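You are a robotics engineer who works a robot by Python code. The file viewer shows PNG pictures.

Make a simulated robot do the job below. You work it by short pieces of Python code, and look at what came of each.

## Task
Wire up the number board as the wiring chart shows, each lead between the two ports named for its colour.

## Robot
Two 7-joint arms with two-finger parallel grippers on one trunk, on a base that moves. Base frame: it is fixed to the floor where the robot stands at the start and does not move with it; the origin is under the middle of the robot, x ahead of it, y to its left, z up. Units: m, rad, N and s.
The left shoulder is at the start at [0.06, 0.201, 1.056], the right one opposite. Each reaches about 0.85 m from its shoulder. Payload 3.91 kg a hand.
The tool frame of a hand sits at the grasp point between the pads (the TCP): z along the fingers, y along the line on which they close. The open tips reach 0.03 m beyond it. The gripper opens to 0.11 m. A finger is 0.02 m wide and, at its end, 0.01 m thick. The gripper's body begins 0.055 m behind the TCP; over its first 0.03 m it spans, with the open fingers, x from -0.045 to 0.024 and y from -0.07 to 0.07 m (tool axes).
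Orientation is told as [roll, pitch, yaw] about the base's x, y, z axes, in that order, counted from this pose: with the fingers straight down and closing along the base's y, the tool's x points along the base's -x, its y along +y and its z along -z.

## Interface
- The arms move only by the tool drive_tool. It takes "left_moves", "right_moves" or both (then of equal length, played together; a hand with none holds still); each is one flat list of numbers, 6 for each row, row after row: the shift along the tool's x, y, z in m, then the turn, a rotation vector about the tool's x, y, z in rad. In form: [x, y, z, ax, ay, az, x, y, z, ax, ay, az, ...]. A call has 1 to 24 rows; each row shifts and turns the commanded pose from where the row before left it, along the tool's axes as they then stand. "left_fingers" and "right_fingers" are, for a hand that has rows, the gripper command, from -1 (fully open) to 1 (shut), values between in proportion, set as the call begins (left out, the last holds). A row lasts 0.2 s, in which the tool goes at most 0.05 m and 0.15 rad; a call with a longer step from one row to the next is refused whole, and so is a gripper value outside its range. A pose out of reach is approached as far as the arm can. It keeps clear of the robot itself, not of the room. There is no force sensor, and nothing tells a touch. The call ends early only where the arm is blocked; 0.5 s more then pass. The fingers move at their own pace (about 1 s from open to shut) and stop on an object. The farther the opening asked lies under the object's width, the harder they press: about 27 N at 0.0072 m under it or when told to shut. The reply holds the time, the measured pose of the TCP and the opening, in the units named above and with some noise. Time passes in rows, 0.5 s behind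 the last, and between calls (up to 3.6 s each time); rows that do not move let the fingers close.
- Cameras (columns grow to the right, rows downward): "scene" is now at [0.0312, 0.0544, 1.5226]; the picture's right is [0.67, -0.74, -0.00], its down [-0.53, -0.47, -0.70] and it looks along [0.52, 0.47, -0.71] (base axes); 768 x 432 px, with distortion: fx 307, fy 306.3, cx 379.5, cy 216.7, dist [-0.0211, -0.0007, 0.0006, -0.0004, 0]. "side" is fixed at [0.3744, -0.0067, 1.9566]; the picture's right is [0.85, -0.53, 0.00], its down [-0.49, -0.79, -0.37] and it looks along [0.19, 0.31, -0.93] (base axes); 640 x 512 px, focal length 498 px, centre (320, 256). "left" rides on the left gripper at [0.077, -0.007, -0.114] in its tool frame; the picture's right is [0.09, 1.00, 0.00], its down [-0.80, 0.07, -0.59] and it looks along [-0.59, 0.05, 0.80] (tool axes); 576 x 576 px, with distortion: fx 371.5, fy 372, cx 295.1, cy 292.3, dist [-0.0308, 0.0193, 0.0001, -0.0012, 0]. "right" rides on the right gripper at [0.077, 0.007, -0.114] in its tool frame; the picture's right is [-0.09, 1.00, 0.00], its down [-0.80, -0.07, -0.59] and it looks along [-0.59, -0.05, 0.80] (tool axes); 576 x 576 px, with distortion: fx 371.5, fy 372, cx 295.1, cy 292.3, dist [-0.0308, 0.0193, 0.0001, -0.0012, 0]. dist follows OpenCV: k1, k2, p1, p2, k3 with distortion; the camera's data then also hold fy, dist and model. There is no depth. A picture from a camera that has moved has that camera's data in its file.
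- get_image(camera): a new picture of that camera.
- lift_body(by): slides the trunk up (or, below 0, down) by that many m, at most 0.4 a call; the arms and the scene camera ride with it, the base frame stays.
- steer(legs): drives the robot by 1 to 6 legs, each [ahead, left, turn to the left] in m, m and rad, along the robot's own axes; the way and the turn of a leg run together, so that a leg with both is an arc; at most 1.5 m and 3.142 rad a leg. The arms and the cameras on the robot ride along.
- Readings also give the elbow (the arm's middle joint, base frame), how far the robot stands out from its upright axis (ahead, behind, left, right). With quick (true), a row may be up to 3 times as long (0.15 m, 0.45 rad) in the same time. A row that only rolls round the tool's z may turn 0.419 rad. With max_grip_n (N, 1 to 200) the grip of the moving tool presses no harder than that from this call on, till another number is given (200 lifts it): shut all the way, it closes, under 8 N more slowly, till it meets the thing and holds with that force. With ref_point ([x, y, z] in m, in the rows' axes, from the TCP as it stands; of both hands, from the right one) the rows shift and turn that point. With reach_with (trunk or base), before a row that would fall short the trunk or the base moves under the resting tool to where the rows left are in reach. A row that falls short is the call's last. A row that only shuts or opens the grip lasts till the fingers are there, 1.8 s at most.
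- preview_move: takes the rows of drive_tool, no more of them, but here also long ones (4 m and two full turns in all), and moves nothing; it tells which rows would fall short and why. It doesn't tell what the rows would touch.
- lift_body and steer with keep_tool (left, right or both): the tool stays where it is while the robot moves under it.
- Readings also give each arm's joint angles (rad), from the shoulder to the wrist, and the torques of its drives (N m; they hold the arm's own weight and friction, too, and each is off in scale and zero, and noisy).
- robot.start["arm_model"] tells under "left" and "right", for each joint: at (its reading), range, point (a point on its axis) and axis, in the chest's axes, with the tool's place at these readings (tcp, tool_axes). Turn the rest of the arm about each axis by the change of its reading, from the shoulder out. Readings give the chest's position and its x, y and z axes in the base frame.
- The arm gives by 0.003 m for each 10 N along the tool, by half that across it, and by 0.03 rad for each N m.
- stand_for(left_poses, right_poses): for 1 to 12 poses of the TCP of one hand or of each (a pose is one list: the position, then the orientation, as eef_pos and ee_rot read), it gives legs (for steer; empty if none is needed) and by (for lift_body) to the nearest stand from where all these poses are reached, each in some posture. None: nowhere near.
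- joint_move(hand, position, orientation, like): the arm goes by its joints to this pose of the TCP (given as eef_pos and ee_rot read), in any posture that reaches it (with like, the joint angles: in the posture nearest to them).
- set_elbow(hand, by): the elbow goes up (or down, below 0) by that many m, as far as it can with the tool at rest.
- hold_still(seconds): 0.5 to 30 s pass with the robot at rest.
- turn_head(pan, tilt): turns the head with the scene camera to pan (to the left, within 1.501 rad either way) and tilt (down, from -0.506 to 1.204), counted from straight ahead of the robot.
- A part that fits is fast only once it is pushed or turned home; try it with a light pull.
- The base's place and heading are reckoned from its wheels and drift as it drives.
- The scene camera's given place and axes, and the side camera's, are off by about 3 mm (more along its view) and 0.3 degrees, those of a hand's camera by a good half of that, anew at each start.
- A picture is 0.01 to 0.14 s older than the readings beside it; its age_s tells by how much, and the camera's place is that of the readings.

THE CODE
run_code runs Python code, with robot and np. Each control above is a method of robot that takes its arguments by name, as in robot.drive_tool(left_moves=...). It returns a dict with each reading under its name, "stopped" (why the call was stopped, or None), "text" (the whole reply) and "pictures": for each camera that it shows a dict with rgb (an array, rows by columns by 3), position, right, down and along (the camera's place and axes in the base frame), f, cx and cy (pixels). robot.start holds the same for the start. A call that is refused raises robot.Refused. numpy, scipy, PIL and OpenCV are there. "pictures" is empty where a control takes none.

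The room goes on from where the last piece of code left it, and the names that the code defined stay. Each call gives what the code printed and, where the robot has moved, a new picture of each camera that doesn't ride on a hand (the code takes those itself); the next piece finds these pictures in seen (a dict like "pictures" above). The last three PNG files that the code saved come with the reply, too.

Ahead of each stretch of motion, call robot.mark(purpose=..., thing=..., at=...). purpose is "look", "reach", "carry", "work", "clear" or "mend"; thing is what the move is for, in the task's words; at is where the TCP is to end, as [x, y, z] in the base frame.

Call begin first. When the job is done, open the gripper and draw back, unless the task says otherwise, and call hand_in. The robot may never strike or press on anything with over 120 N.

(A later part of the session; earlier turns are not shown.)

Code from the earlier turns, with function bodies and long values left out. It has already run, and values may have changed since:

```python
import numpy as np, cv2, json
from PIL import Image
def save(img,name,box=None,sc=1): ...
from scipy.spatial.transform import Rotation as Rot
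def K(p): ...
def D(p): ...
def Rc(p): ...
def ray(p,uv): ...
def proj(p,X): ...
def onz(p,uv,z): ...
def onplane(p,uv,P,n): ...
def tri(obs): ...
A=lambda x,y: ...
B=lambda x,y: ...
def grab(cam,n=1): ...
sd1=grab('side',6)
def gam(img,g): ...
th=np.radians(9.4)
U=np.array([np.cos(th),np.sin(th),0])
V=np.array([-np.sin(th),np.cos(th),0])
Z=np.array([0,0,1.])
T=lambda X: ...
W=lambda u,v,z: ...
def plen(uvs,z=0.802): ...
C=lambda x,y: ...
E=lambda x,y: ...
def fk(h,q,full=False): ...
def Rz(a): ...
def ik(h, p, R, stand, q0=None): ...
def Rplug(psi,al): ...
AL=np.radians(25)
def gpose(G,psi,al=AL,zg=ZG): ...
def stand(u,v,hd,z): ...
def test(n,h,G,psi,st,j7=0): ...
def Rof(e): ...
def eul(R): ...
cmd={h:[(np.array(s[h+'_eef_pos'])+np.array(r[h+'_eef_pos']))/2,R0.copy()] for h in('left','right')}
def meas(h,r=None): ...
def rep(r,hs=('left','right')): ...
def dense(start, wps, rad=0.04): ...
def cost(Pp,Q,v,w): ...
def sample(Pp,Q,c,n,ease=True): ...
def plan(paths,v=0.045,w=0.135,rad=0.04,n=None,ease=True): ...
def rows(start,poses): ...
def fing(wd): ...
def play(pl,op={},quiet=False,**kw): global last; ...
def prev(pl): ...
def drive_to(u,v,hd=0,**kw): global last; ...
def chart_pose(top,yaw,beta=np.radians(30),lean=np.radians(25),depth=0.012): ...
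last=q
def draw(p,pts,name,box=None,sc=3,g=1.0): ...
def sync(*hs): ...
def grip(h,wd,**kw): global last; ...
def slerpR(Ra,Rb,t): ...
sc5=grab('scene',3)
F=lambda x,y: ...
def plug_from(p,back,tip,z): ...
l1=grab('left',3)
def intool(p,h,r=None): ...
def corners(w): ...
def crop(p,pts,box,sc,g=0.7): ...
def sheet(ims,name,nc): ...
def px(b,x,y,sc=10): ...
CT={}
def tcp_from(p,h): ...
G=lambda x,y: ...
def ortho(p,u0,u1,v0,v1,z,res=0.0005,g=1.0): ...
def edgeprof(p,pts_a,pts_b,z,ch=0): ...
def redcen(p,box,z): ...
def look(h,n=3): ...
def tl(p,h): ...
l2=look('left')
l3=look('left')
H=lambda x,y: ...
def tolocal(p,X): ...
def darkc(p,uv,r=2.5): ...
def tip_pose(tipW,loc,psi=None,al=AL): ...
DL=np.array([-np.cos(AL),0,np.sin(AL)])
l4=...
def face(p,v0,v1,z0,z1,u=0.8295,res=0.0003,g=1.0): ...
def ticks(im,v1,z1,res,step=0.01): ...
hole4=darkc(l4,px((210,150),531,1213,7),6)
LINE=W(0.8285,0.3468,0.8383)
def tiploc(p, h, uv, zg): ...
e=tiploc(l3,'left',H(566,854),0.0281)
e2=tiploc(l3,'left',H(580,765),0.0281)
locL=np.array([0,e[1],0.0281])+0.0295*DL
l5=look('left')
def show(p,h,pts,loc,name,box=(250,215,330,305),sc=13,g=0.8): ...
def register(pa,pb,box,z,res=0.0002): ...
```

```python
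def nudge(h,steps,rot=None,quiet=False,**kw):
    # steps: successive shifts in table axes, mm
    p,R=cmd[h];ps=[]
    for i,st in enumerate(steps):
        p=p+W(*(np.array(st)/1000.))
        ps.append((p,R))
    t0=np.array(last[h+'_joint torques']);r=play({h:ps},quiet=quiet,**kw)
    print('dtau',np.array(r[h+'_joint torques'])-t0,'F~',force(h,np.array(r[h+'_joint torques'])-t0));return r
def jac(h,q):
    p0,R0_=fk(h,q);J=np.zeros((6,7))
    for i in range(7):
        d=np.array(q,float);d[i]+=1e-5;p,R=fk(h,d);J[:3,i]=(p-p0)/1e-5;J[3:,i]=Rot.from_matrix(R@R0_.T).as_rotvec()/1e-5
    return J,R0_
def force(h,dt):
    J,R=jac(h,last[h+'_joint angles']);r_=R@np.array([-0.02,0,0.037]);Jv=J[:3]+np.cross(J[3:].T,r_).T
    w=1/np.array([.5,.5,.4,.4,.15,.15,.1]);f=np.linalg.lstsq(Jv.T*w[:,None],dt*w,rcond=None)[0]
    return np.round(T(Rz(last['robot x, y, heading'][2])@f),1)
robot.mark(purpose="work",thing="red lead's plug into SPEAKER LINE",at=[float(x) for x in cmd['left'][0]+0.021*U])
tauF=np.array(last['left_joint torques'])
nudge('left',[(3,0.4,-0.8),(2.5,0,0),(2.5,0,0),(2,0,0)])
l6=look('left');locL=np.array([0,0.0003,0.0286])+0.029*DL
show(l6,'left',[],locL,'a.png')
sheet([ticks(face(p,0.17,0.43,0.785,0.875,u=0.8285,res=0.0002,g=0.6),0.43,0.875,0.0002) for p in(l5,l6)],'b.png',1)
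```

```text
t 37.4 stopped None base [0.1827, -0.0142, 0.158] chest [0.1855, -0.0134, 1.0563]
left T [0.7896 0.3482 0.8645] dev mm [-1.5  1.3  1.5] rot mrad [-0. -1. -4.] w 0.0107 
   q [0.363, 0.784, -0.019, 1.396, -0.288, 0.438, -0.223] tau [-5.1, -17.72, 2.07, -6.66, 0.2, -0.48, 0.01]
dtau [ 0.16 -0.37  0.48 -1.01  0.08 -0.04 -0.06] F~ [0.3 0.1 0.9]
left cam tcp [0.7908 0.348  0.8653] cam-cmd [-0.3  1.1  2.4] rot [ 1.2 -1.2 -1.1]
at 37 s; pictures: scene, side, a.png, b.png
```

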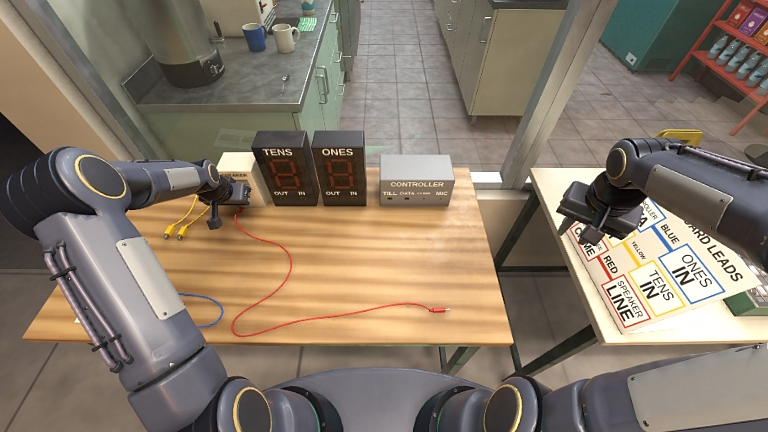

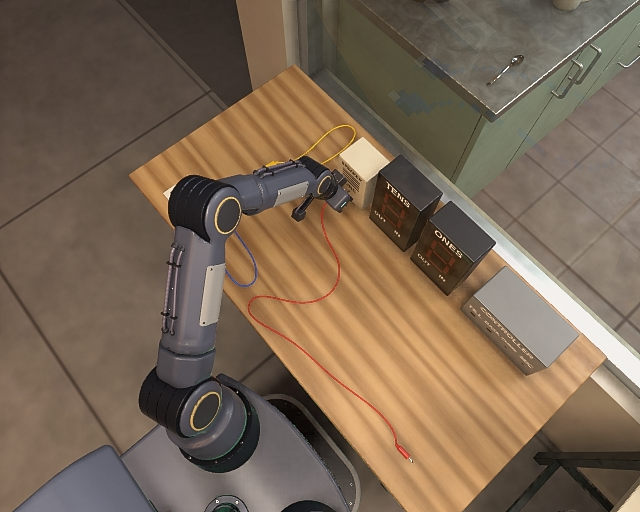

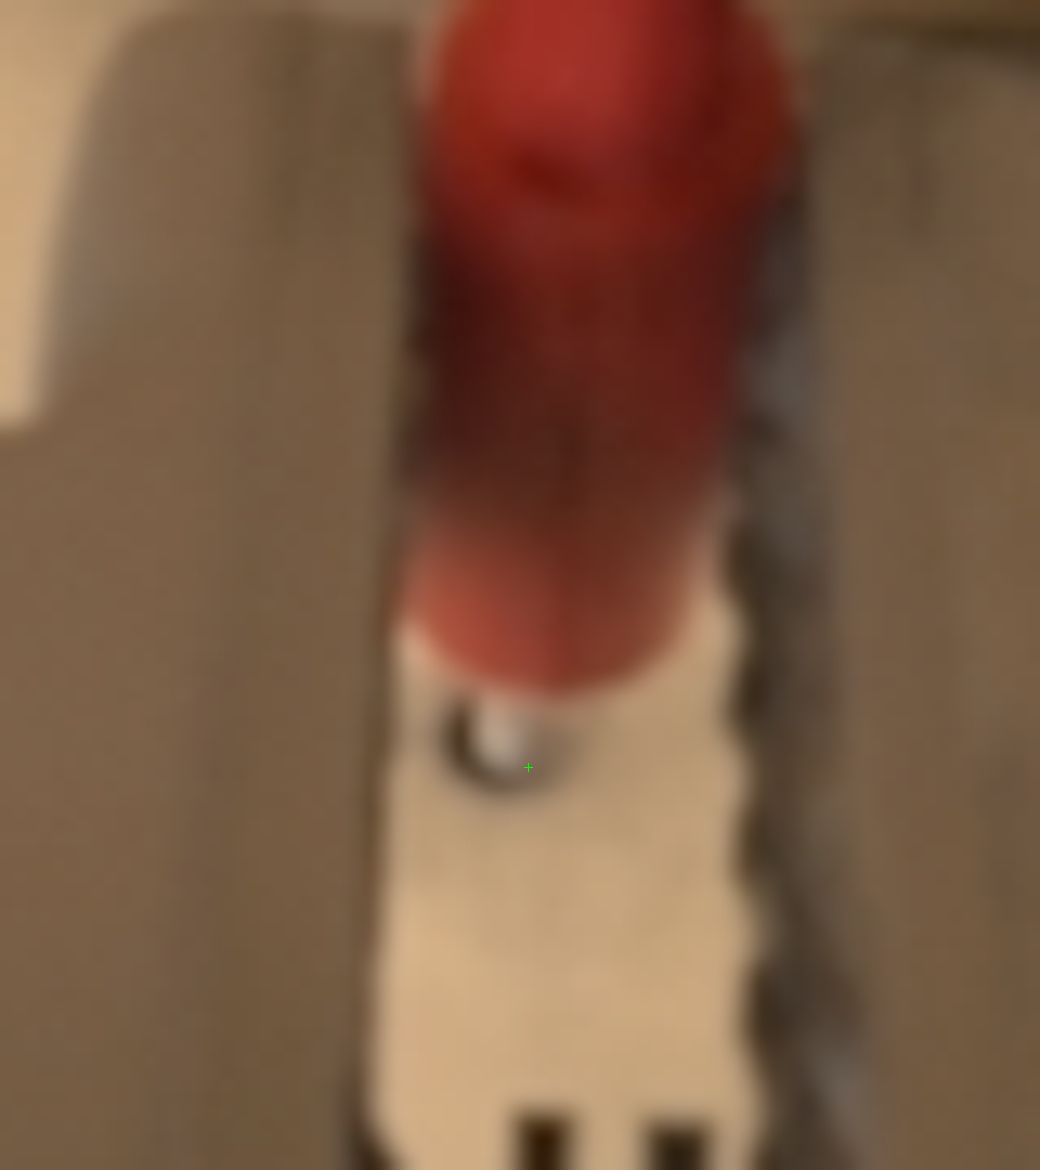

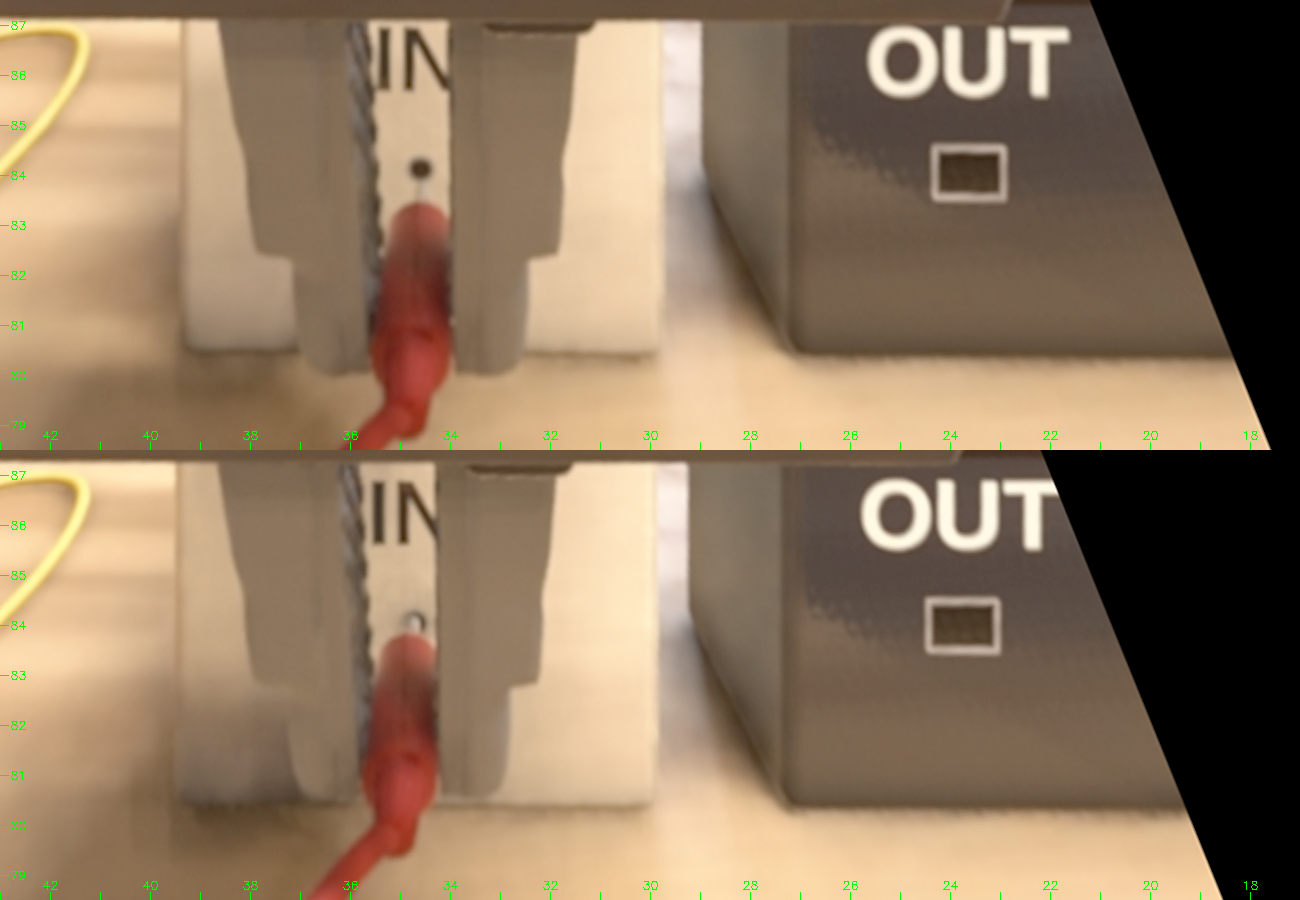

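```python
nudge('left',[(1,-0.8,0.2),(2.5,0,0),(2.5,0,0),(2.5,0,0),(2,0,0)])
print('F total',force('left',np.array(last['left_joint torques'])-tauF))
l7=look('left')
show(l7,'left',[],locL,'a.png')
sheet([ticks(face(p,0.17,0.43,0.785,0.875,u=0.8285,res=0.0002,g=0.6),0.43,0.875,0.0002) for p in(l6,l7)],'b.png',1)
```

```text
t 38.6 stopped None base [0.1826, -0.0142, 0.158] chest [0.1851, -0.0136, 1.0563]
left T [0.7962 0.3481 0.8662] dev mm [-5.4  2.   3. ] rot mrad [-1.  4. -4.] w 0.0107 
   q [0.36, 0.803, -0.016, 1.358, -0.286, 0.464, -0.223] tau [-4.78, -18.22, 2.12, -9.27, 0.19, -1.74, 0.08]
dtau [ 0.32 -0.5   0.05 -2.61 -0.01 -1.26  0.07] F~ [ 6.6  2.5 -1.6]
F total [ 6.9  2.6 -0.7]
left cam tcp [0.7976 0.3463 0.8654] cam-cmd [-4.   0.2  2.2] rot [-0.4  4.  -4.3]
at 39 s; pictures: scene, side, a.png, b.png
```

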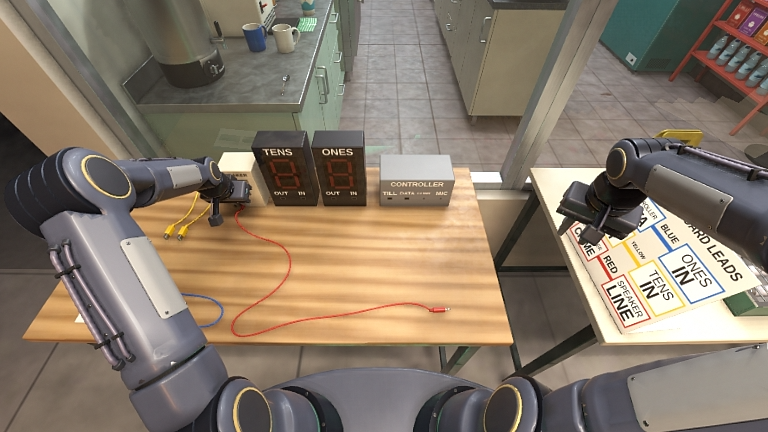

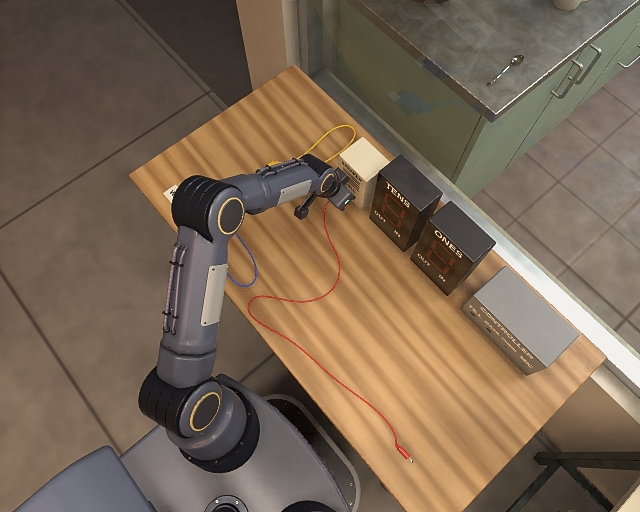

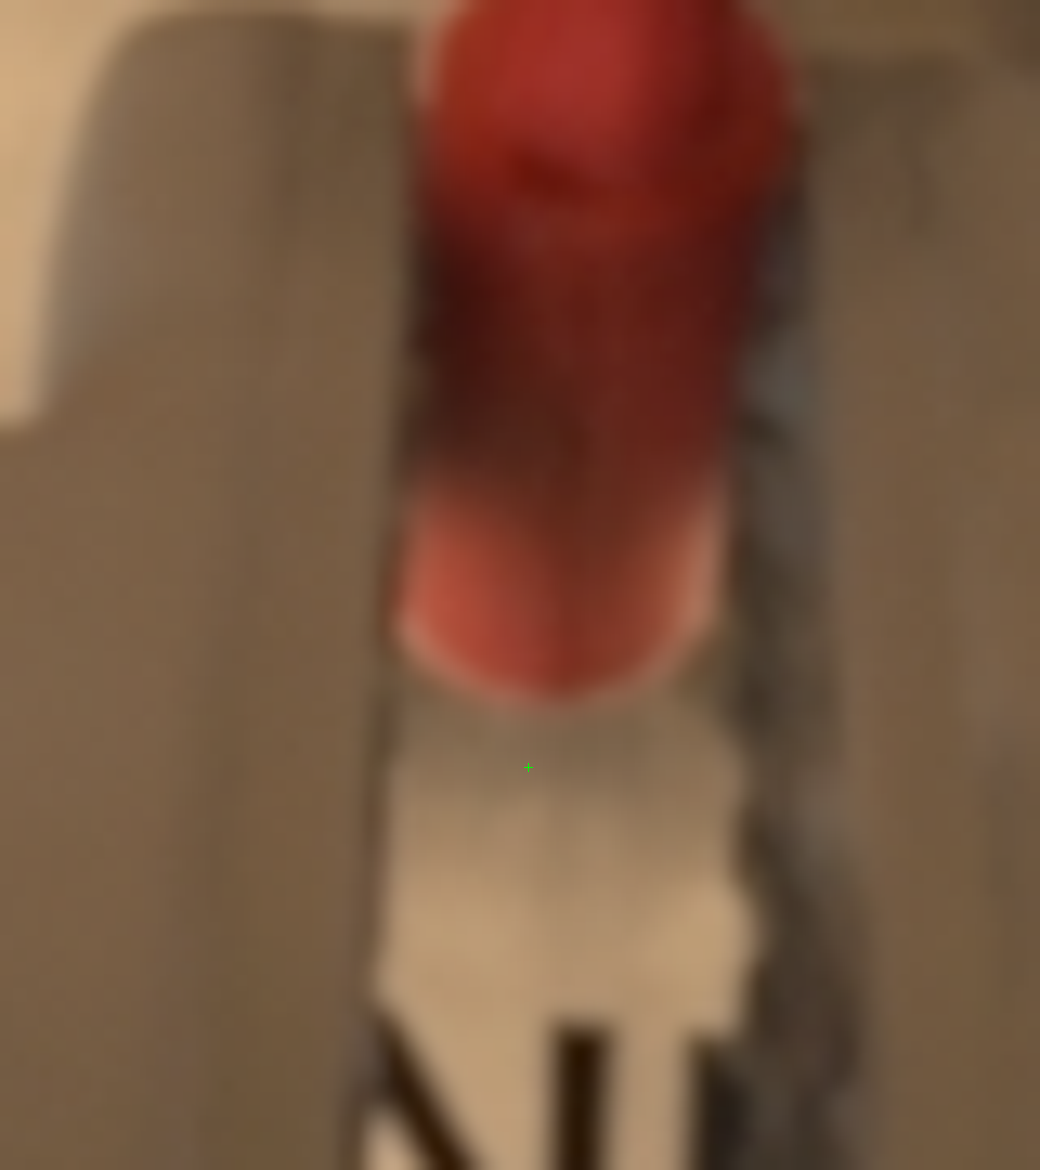

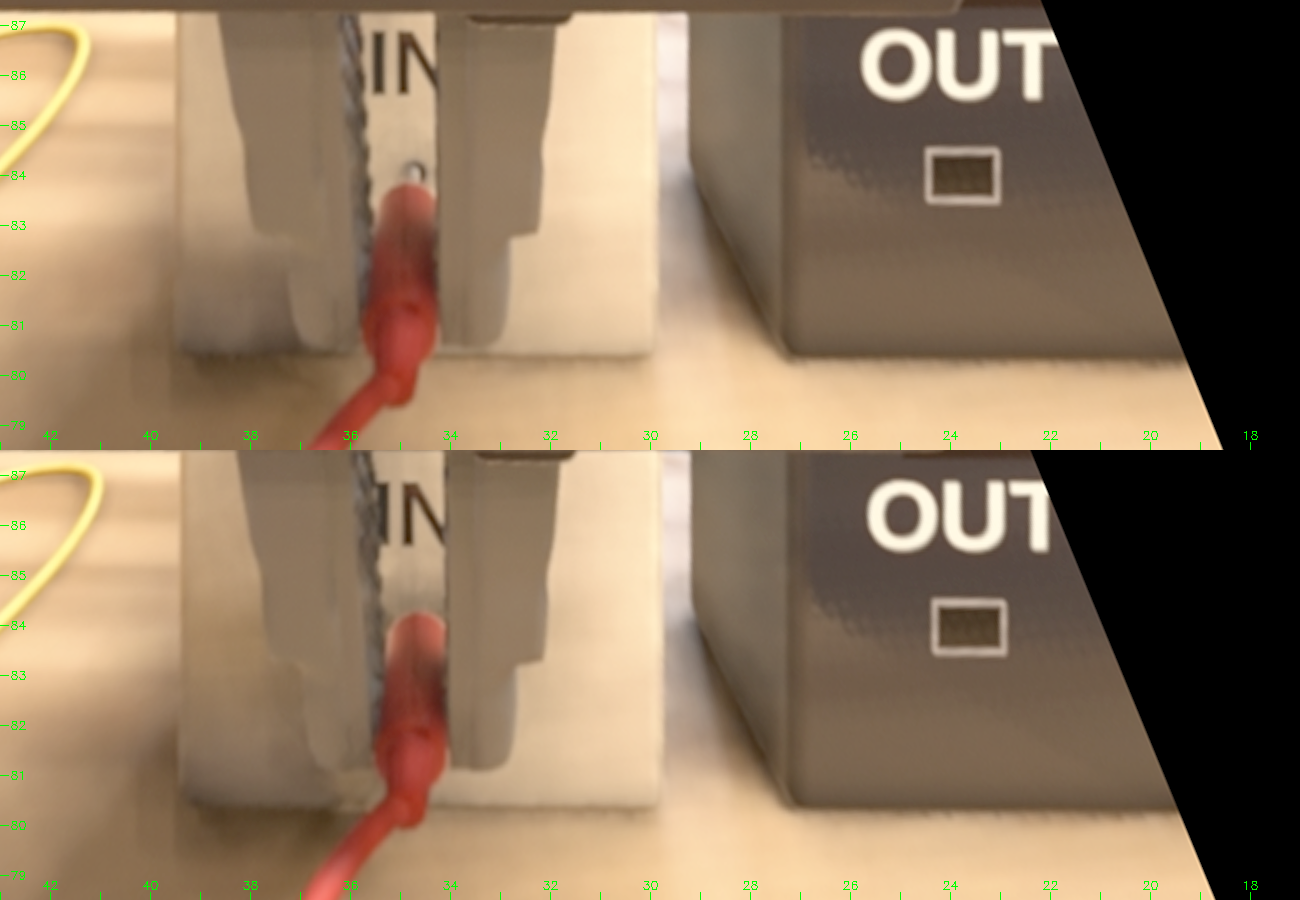

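```python
nudge('left',[(2,-0.3,0),(2,0,0),(2,0,0),(1.5,0,0)])
print('F total',force('left',np.array(last['left_joint torques'])-tauF))
l8=look('left')
show(l8,'left',[],locL,'a.png')
sheet([ticks(face(p,0.17,0.43,0.785,0.875,u=0.8285,res=0.0002,g=0.6),0.43,0.875,0.0002) for p in(l7,l8)],'b.png',1)
```

```text
t 39.6 stopped None base [0.1826, -0.0142, 0.158] chest [0.1847, -0.0137, 1.0563]
left T [0.8022 0.3469 0.8651] dev mm [-6.9  1.1  1.9] rot mrad [-2.  8. -3.] w 0.0107 
   q [0.353, 0.82, -0.017, 1.326, -0.284, 0.485, -0.22] tau [-6.76, -17.8, 3.5, -10.48, 0.29, -2.54, 0.04]
dtau [-1.98  0.42  1.38 -1.21  0.1  -0.8  -0.04] F~ [ 5.  -1.2 -1.1]
F total [11.9  1.3 -1.8]
left cam tcp [0.8036 0.3456 0.8662] cam-cmd [-5.6 -0.2  3. ] rot [ 0.3 10.  -1.7]
at 40 s; pictures: scene, side, a.png, b.png
```

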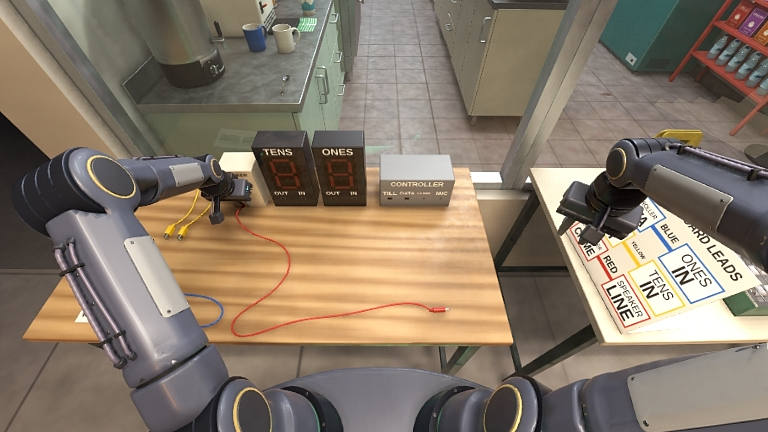

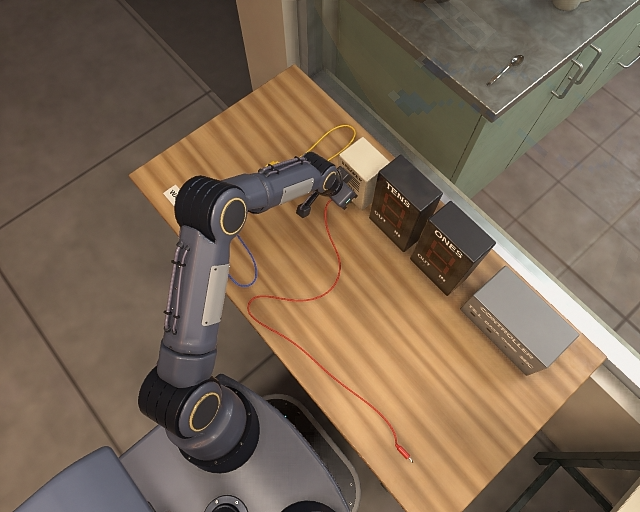

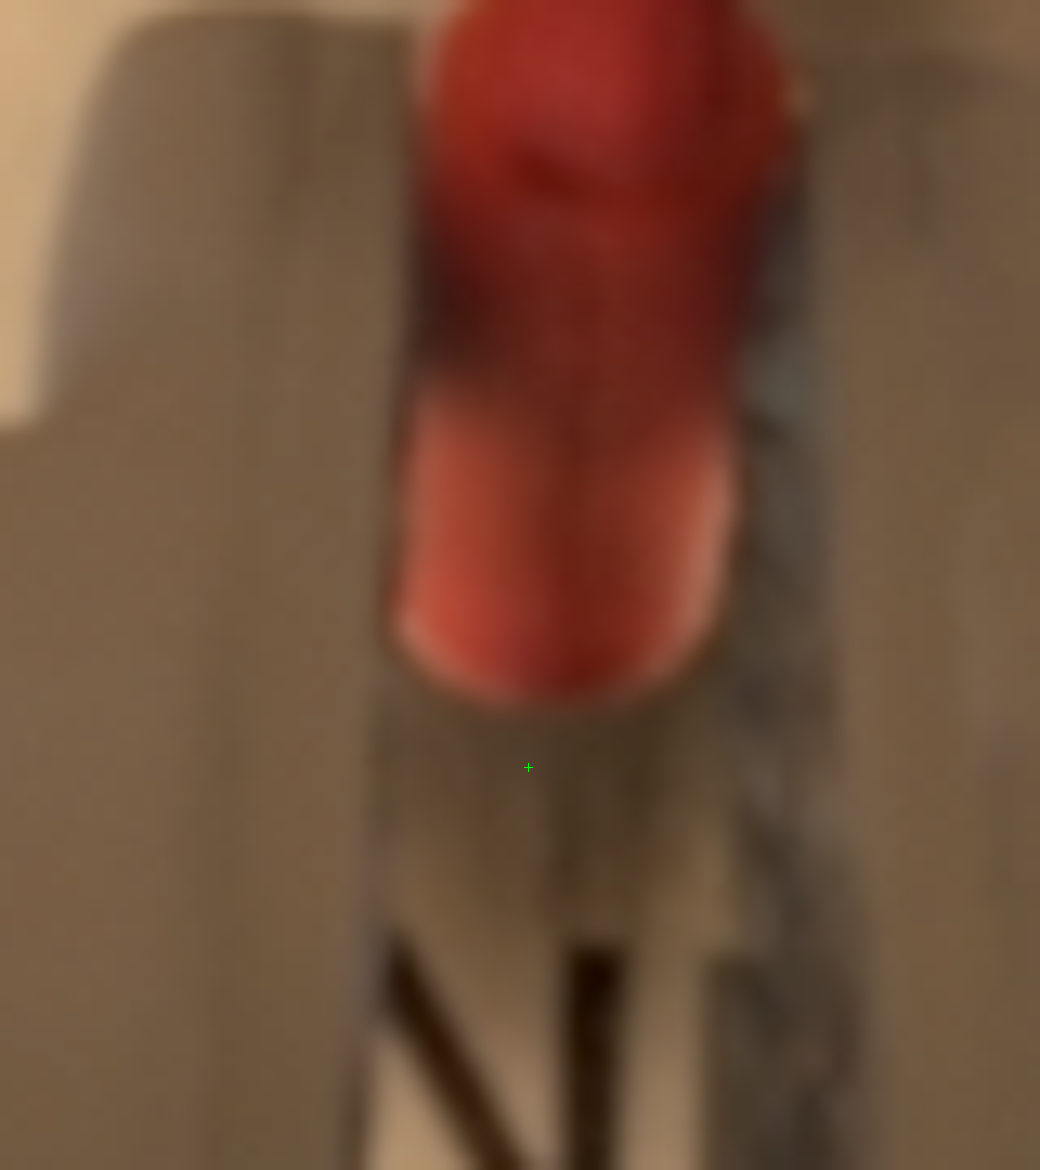

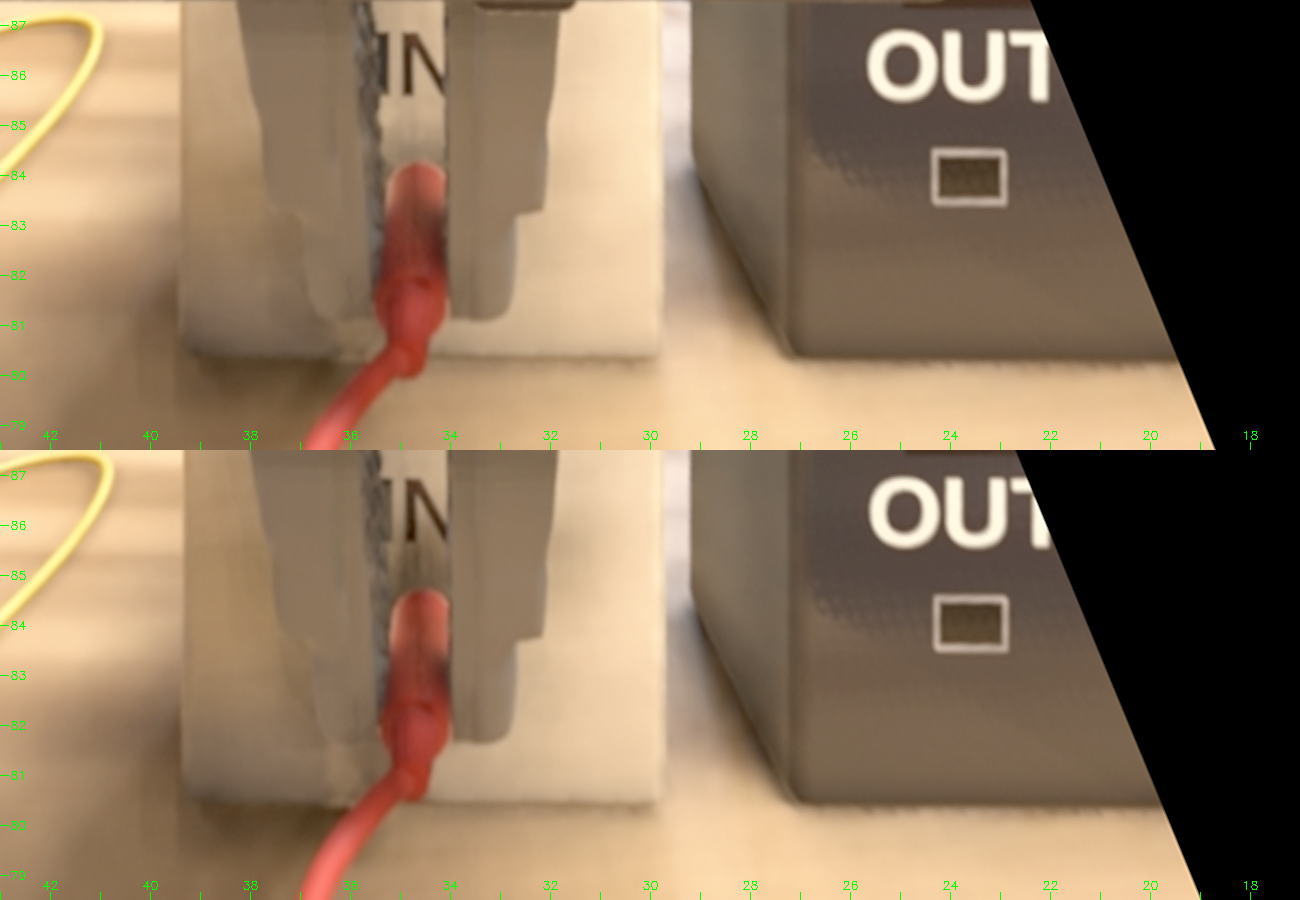

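```python
def ftot(h): return force(h,np.array(last[h+'_joint torques'])-tauF)
nudge('left',[(1.5,0,0),(1.5,0,0)]);print('F total',ftot('left'))
l9=look('left')
nudge('left',[(-4,0,0),(-4,0,0),(-2.5,0,0)]);print('F total',ftot('left'))
l10=look('left')
sheet([ticks(face(p,0.21,0.41,0.8,0.87,u=0.8285,res=0.00015,g=0.6),0.41,0.87,0.00015) for p in(l8,l9,l10)],'b.png',1)
```

```text
t 40.2 stopped None base [0.1826, -0.0142, 0.158] chest [0.1837, -0.0138, 1.057]
left T [0.8024 0.3469 0.8653] dev mm [-9.7  1.1  2.1] rot mrad [-1. 14. -5.] w 0.0107 
   q [0.351, 0.824, -0.017, 1.314, -0.284, 0.501, -0.22] tau [-8.61, -18.03, 4.43, -13.24, 0.4, -4.29, 0.13]
dtau [-1.85 -0.23  0.93 -2.76  0.11 -1.75  0.09] F~ [ 9.3  0.8 -2. ]
F total [21.1  2.1 -3.8]
left cam tcp [0.8045 0.3457 0.8657] cam-cmd [-7.6 -0.1  2.6] rot [-1.8 18.2 -4.4]
t 41.1 stopped None base [0.183, -0.0141, 0.158] chest [0.1866, -0.0126, 1.0573]
left T [0.8019 0.3468 0.8646] dev mm [0.3 0.9 1.4] rot mrad [ 1. -5. -4.] w 0.0107 
   q [0.354, 0.81, -0.019, 1.349, -0.286, 0.457, -0.22] tau [-4.18, -19.35, 1.59, -5.14, 0.13, 0.3, -0.03]
dtau [ 4.43 -1.32 -2.84  8.1  -0.27  4.59 -0.16] F~ [-27.8  -2.4   8.9]
F total [-6.3 -0.3  4.9]
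left cam tcp [0.804  0.3462 0.8642] cam-cmd [2.4 0.3 1.1] rot [ 1.2 -3.6 -0.9]
at 41 s; pictures: scene, side, b.png
```

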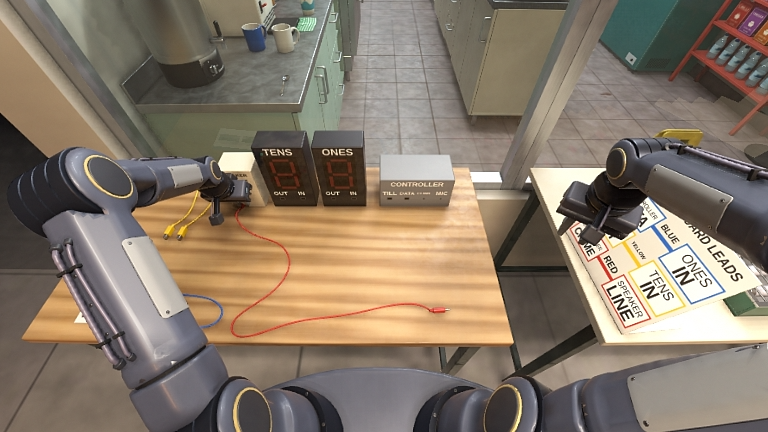

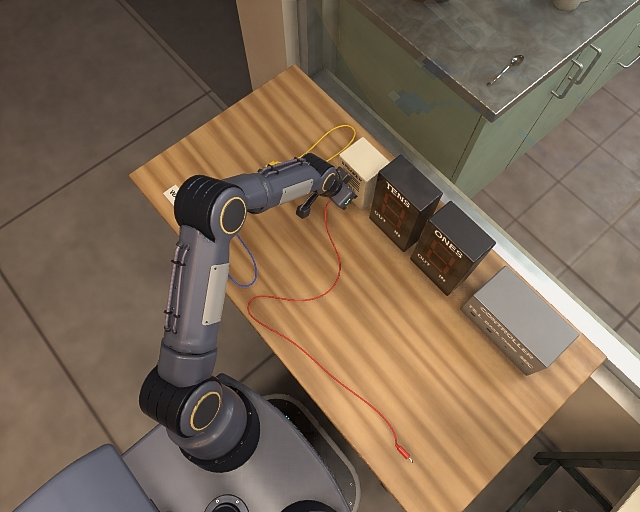

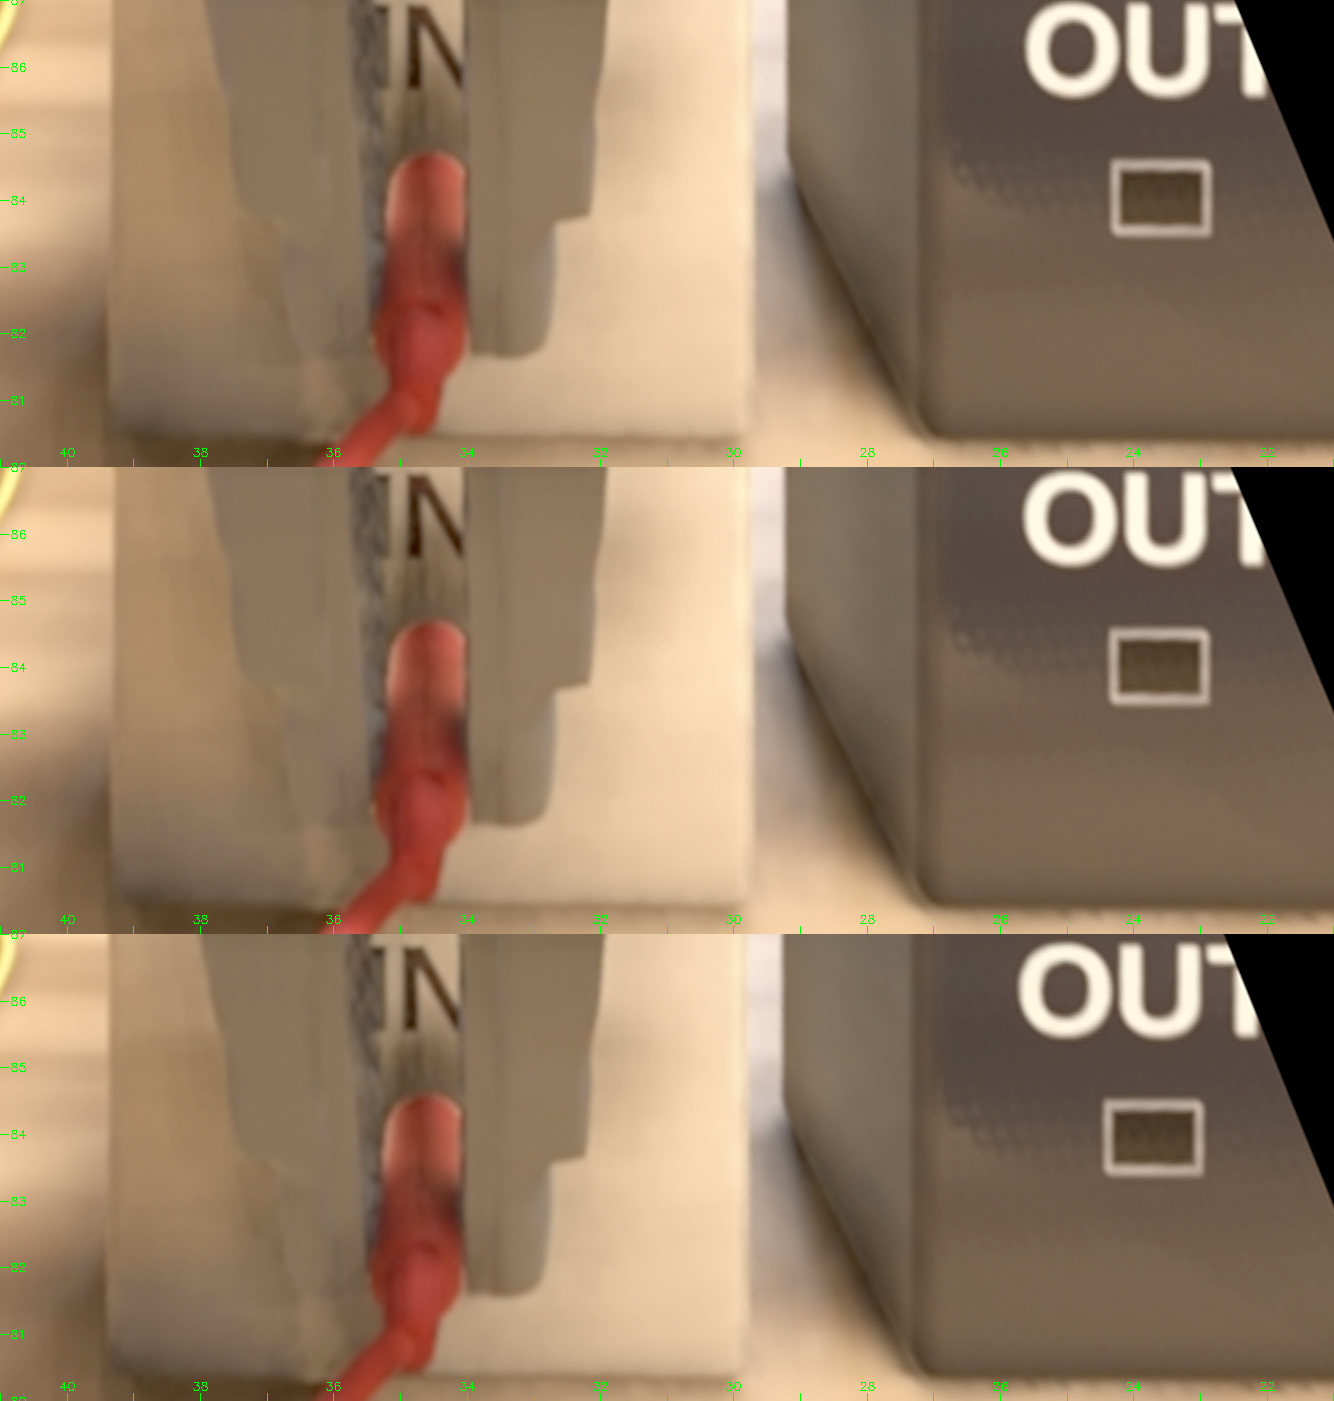

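```python
robot.mark(purpose="clear",thing="red lead's plug in SPEAKER LINE",at=[float(x) for x in W(0.62,0.29,1.03)])
grip('left',0.03)
l11=look('left');draw(l11,[],'b.png',(210,150,390,330),6)
p_,R_=cmd['left']
wl=[(p_-0.05*R_[:,2]-0.02*U,R_),(W(0.62,0.29,1.03),Rplug(th-1.2,0.3))]
cmd['right']=list(meas('right'))
G2=W(0.5025,-0.186,0.8055);pg,Rg=gpose(G2,th-np.radians(88),zg=0.029)
wr=[(W(0.54,-0.22,0.98),Rplug(th-1.3,0.36)),(pg-0.05*Rg[:,2],Rg)]
pl=plan({'left':wl,'right':wr},v=0.04,rad=0.04);o=prev(pl)
if 'every row' in o['text']:
    robot.mark(purpose="reach",thing="red lead, second plug",at=[float(x) for x in pg])
    play(pl)
    q1=look('right');draw(q1,[G2],'a.png',None,2)
    Image.fromarray(ortho(q1,0.40,0.60,-0.37,-0.07,0.8055,0.00025)).save('c.png')
```

```text
t 41.9 stopped None base [0.1826, -0.0142, 0.158] chest [0.1855, -0.012, 1.057]
left T [0.7983 0.3481 0.866 ] dev mm [-3.4  2.2  2.8] rot mrad [ 1. -5. -1.] w 0.0296 
   q [0.356, 0.805, -0.019, 1.356, -0.286, 0.454, -0.22] tau [-5.45, -17.57, 1.99, -6.15, 0.19, -0.24, 0.04]
left cam tcp [0.8013 0.3459 0.8673] cam-cmd [-0.4  0.1  4.1] rot [ 1.  -3.9 -1.7]
12 rows: every row is in reach
t 45.1 stopped None base [0.1827, -0.0142, 0.158] chest [0.1862, -0.0111, 1.0577]
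left T [0.617  0.2927 1.0316] dev mm [-3.   2.7  1.6] rot mrad [ 2. -7.  5.] w 0.0296 
   q [0.695, 0.25, 0.442, 1.679, -0.161, 1.108, -1.422] tau [-2.86, -11.56, 2.7, -6.64, 0.43, 0.05, 0.06]
right T [ 0.4987 -0.1556  0.8777] dev mm [-2.7 -3.   0.6] rot mrad [1. 4. 3.] w 0.0299 
   q [-0.312, 0.775, 0.312, 2.152, -1.009, 1.093, 3.002] tau [-3.87, -11.55, 2.4, -2.02, -0.12, 0.55, 0.02]
right cam tcp [ 0.4967 -0.1586  0.8774] cam-cmd [-4.6 -6.   0.3] rot [2.6 1.6 0.3]
at 45 s; pictures: scene, side, b.png, a.png, c.png
```

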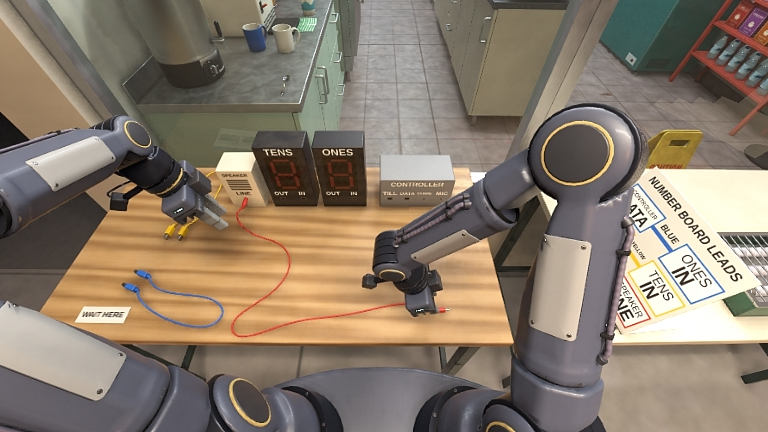

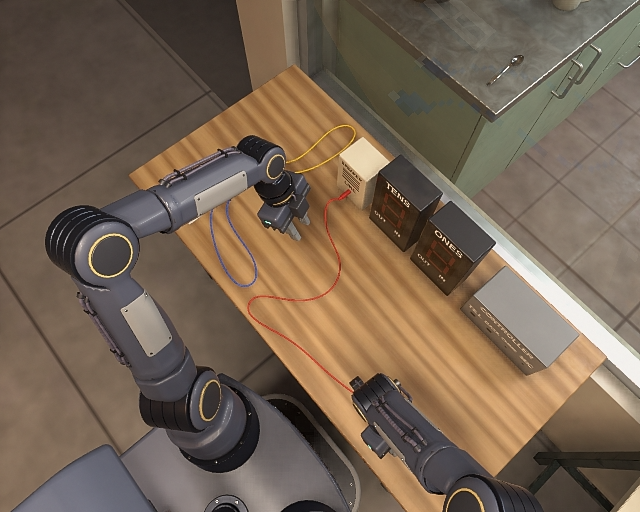

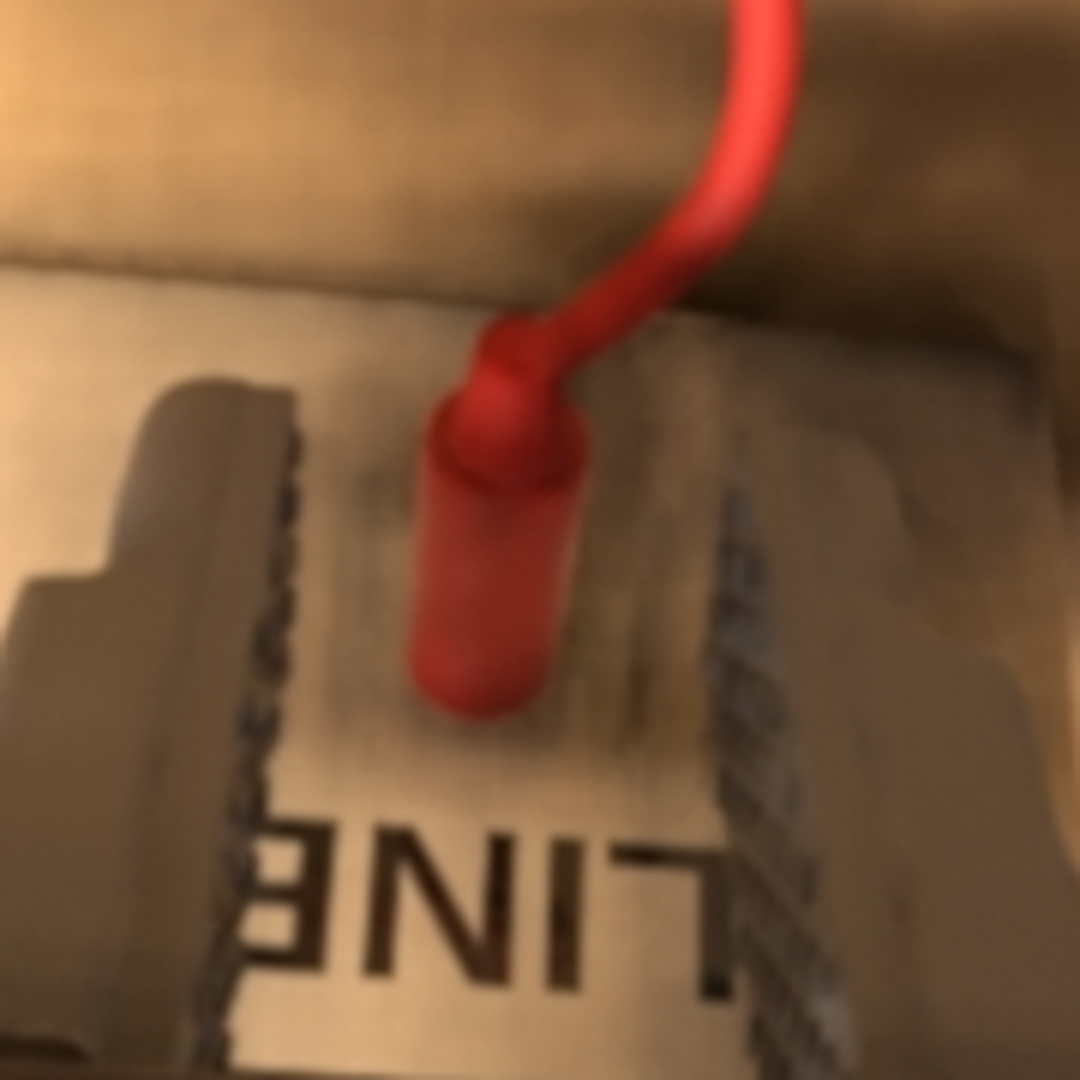

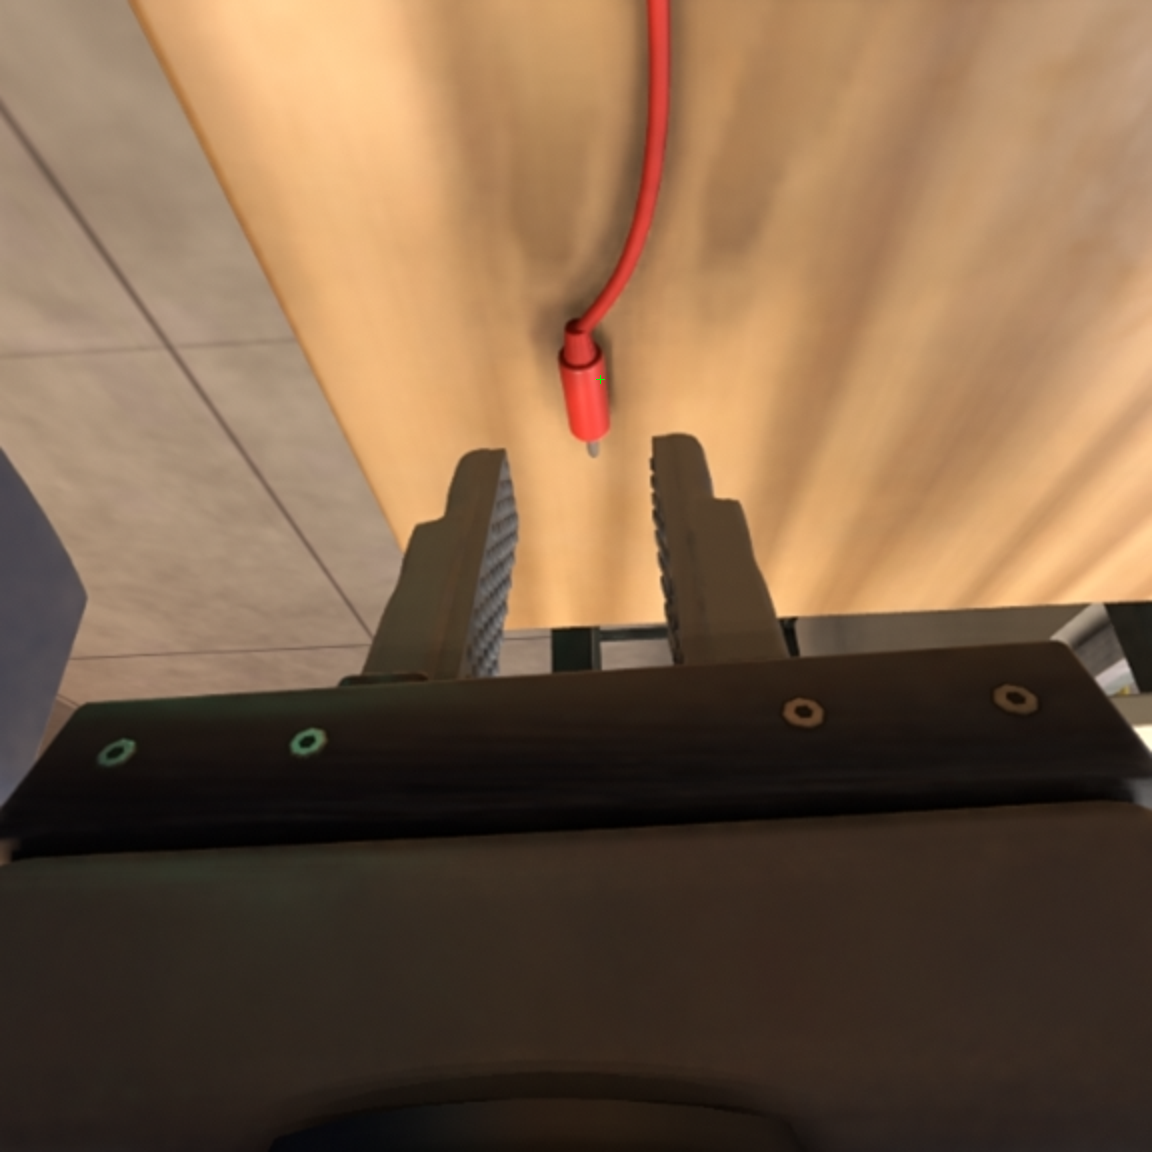

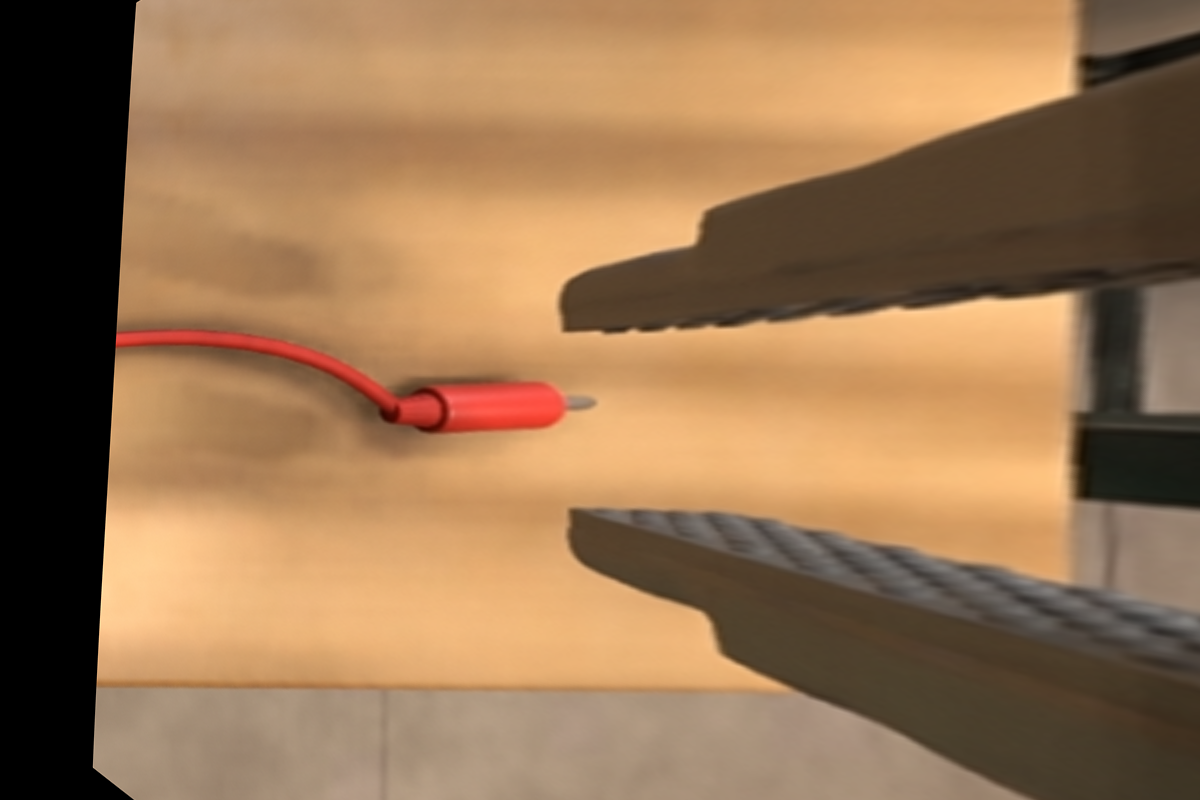

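```python
for z in(0.8,0.802):
  for nm,p in[('l1',l1),('q1',q1)]:
    ne=edgeprof(p,[(0.405,v) for v in(-0.16,-0.2,-0.24)],[(0.44,v) for v in(-0.16,-0.2,-0.24)],z)
    re=edgeprof(p,[(u,-0.325) for u in(0.58,0.6)],[(u,-0.365) for u in(0.58,0.6)],z)
    rc=redcen(p,(0.487,0.513,-0.198,-0.182),z+0.0055)
    print(z,nm,'near',ne[:,0],'right',re[:,1],'r2',rc,'dist',rc[0]-ne[1,0])
sheet([Image.fromarray(ortho(p,0.48,0.52,-0.225,-0.155,0.8055,0.00005)) for p in(l1,q1)],'a.png',1)
```

```text
0.8 l1 near [0.4267 0.4263 0.4258] right [-0.348 -0.349] r2 (np.float64(0.49980423179565386), np.float64(-0.18989088829584444)) dist 0.07345423179565391
0.8 q1 near [0.4251 0.4248 0.4244] right [-0.35   -0.3502] r2 (np.float64(0.4984183221210922), np.float64(-0.18998480411555202)) dist 0.07364332212109226
0.802 l1 near [0.4281 0.4276 0.4272] right [-0.3438 -0.347 ] r2 (np.float64(0.5002537365853659), np.float64(-0.18986930731707316)) dist 0.07267873658536589
0.802 q1 near [0.4262 0.4258 0.4255] right [-0.3464 -0.3462] r2 (np.float64(0.4985271442986882), np.float64(-0.18995390514631685)) dist 0.07270214429868826
at 45 s; pictures: a.png
```

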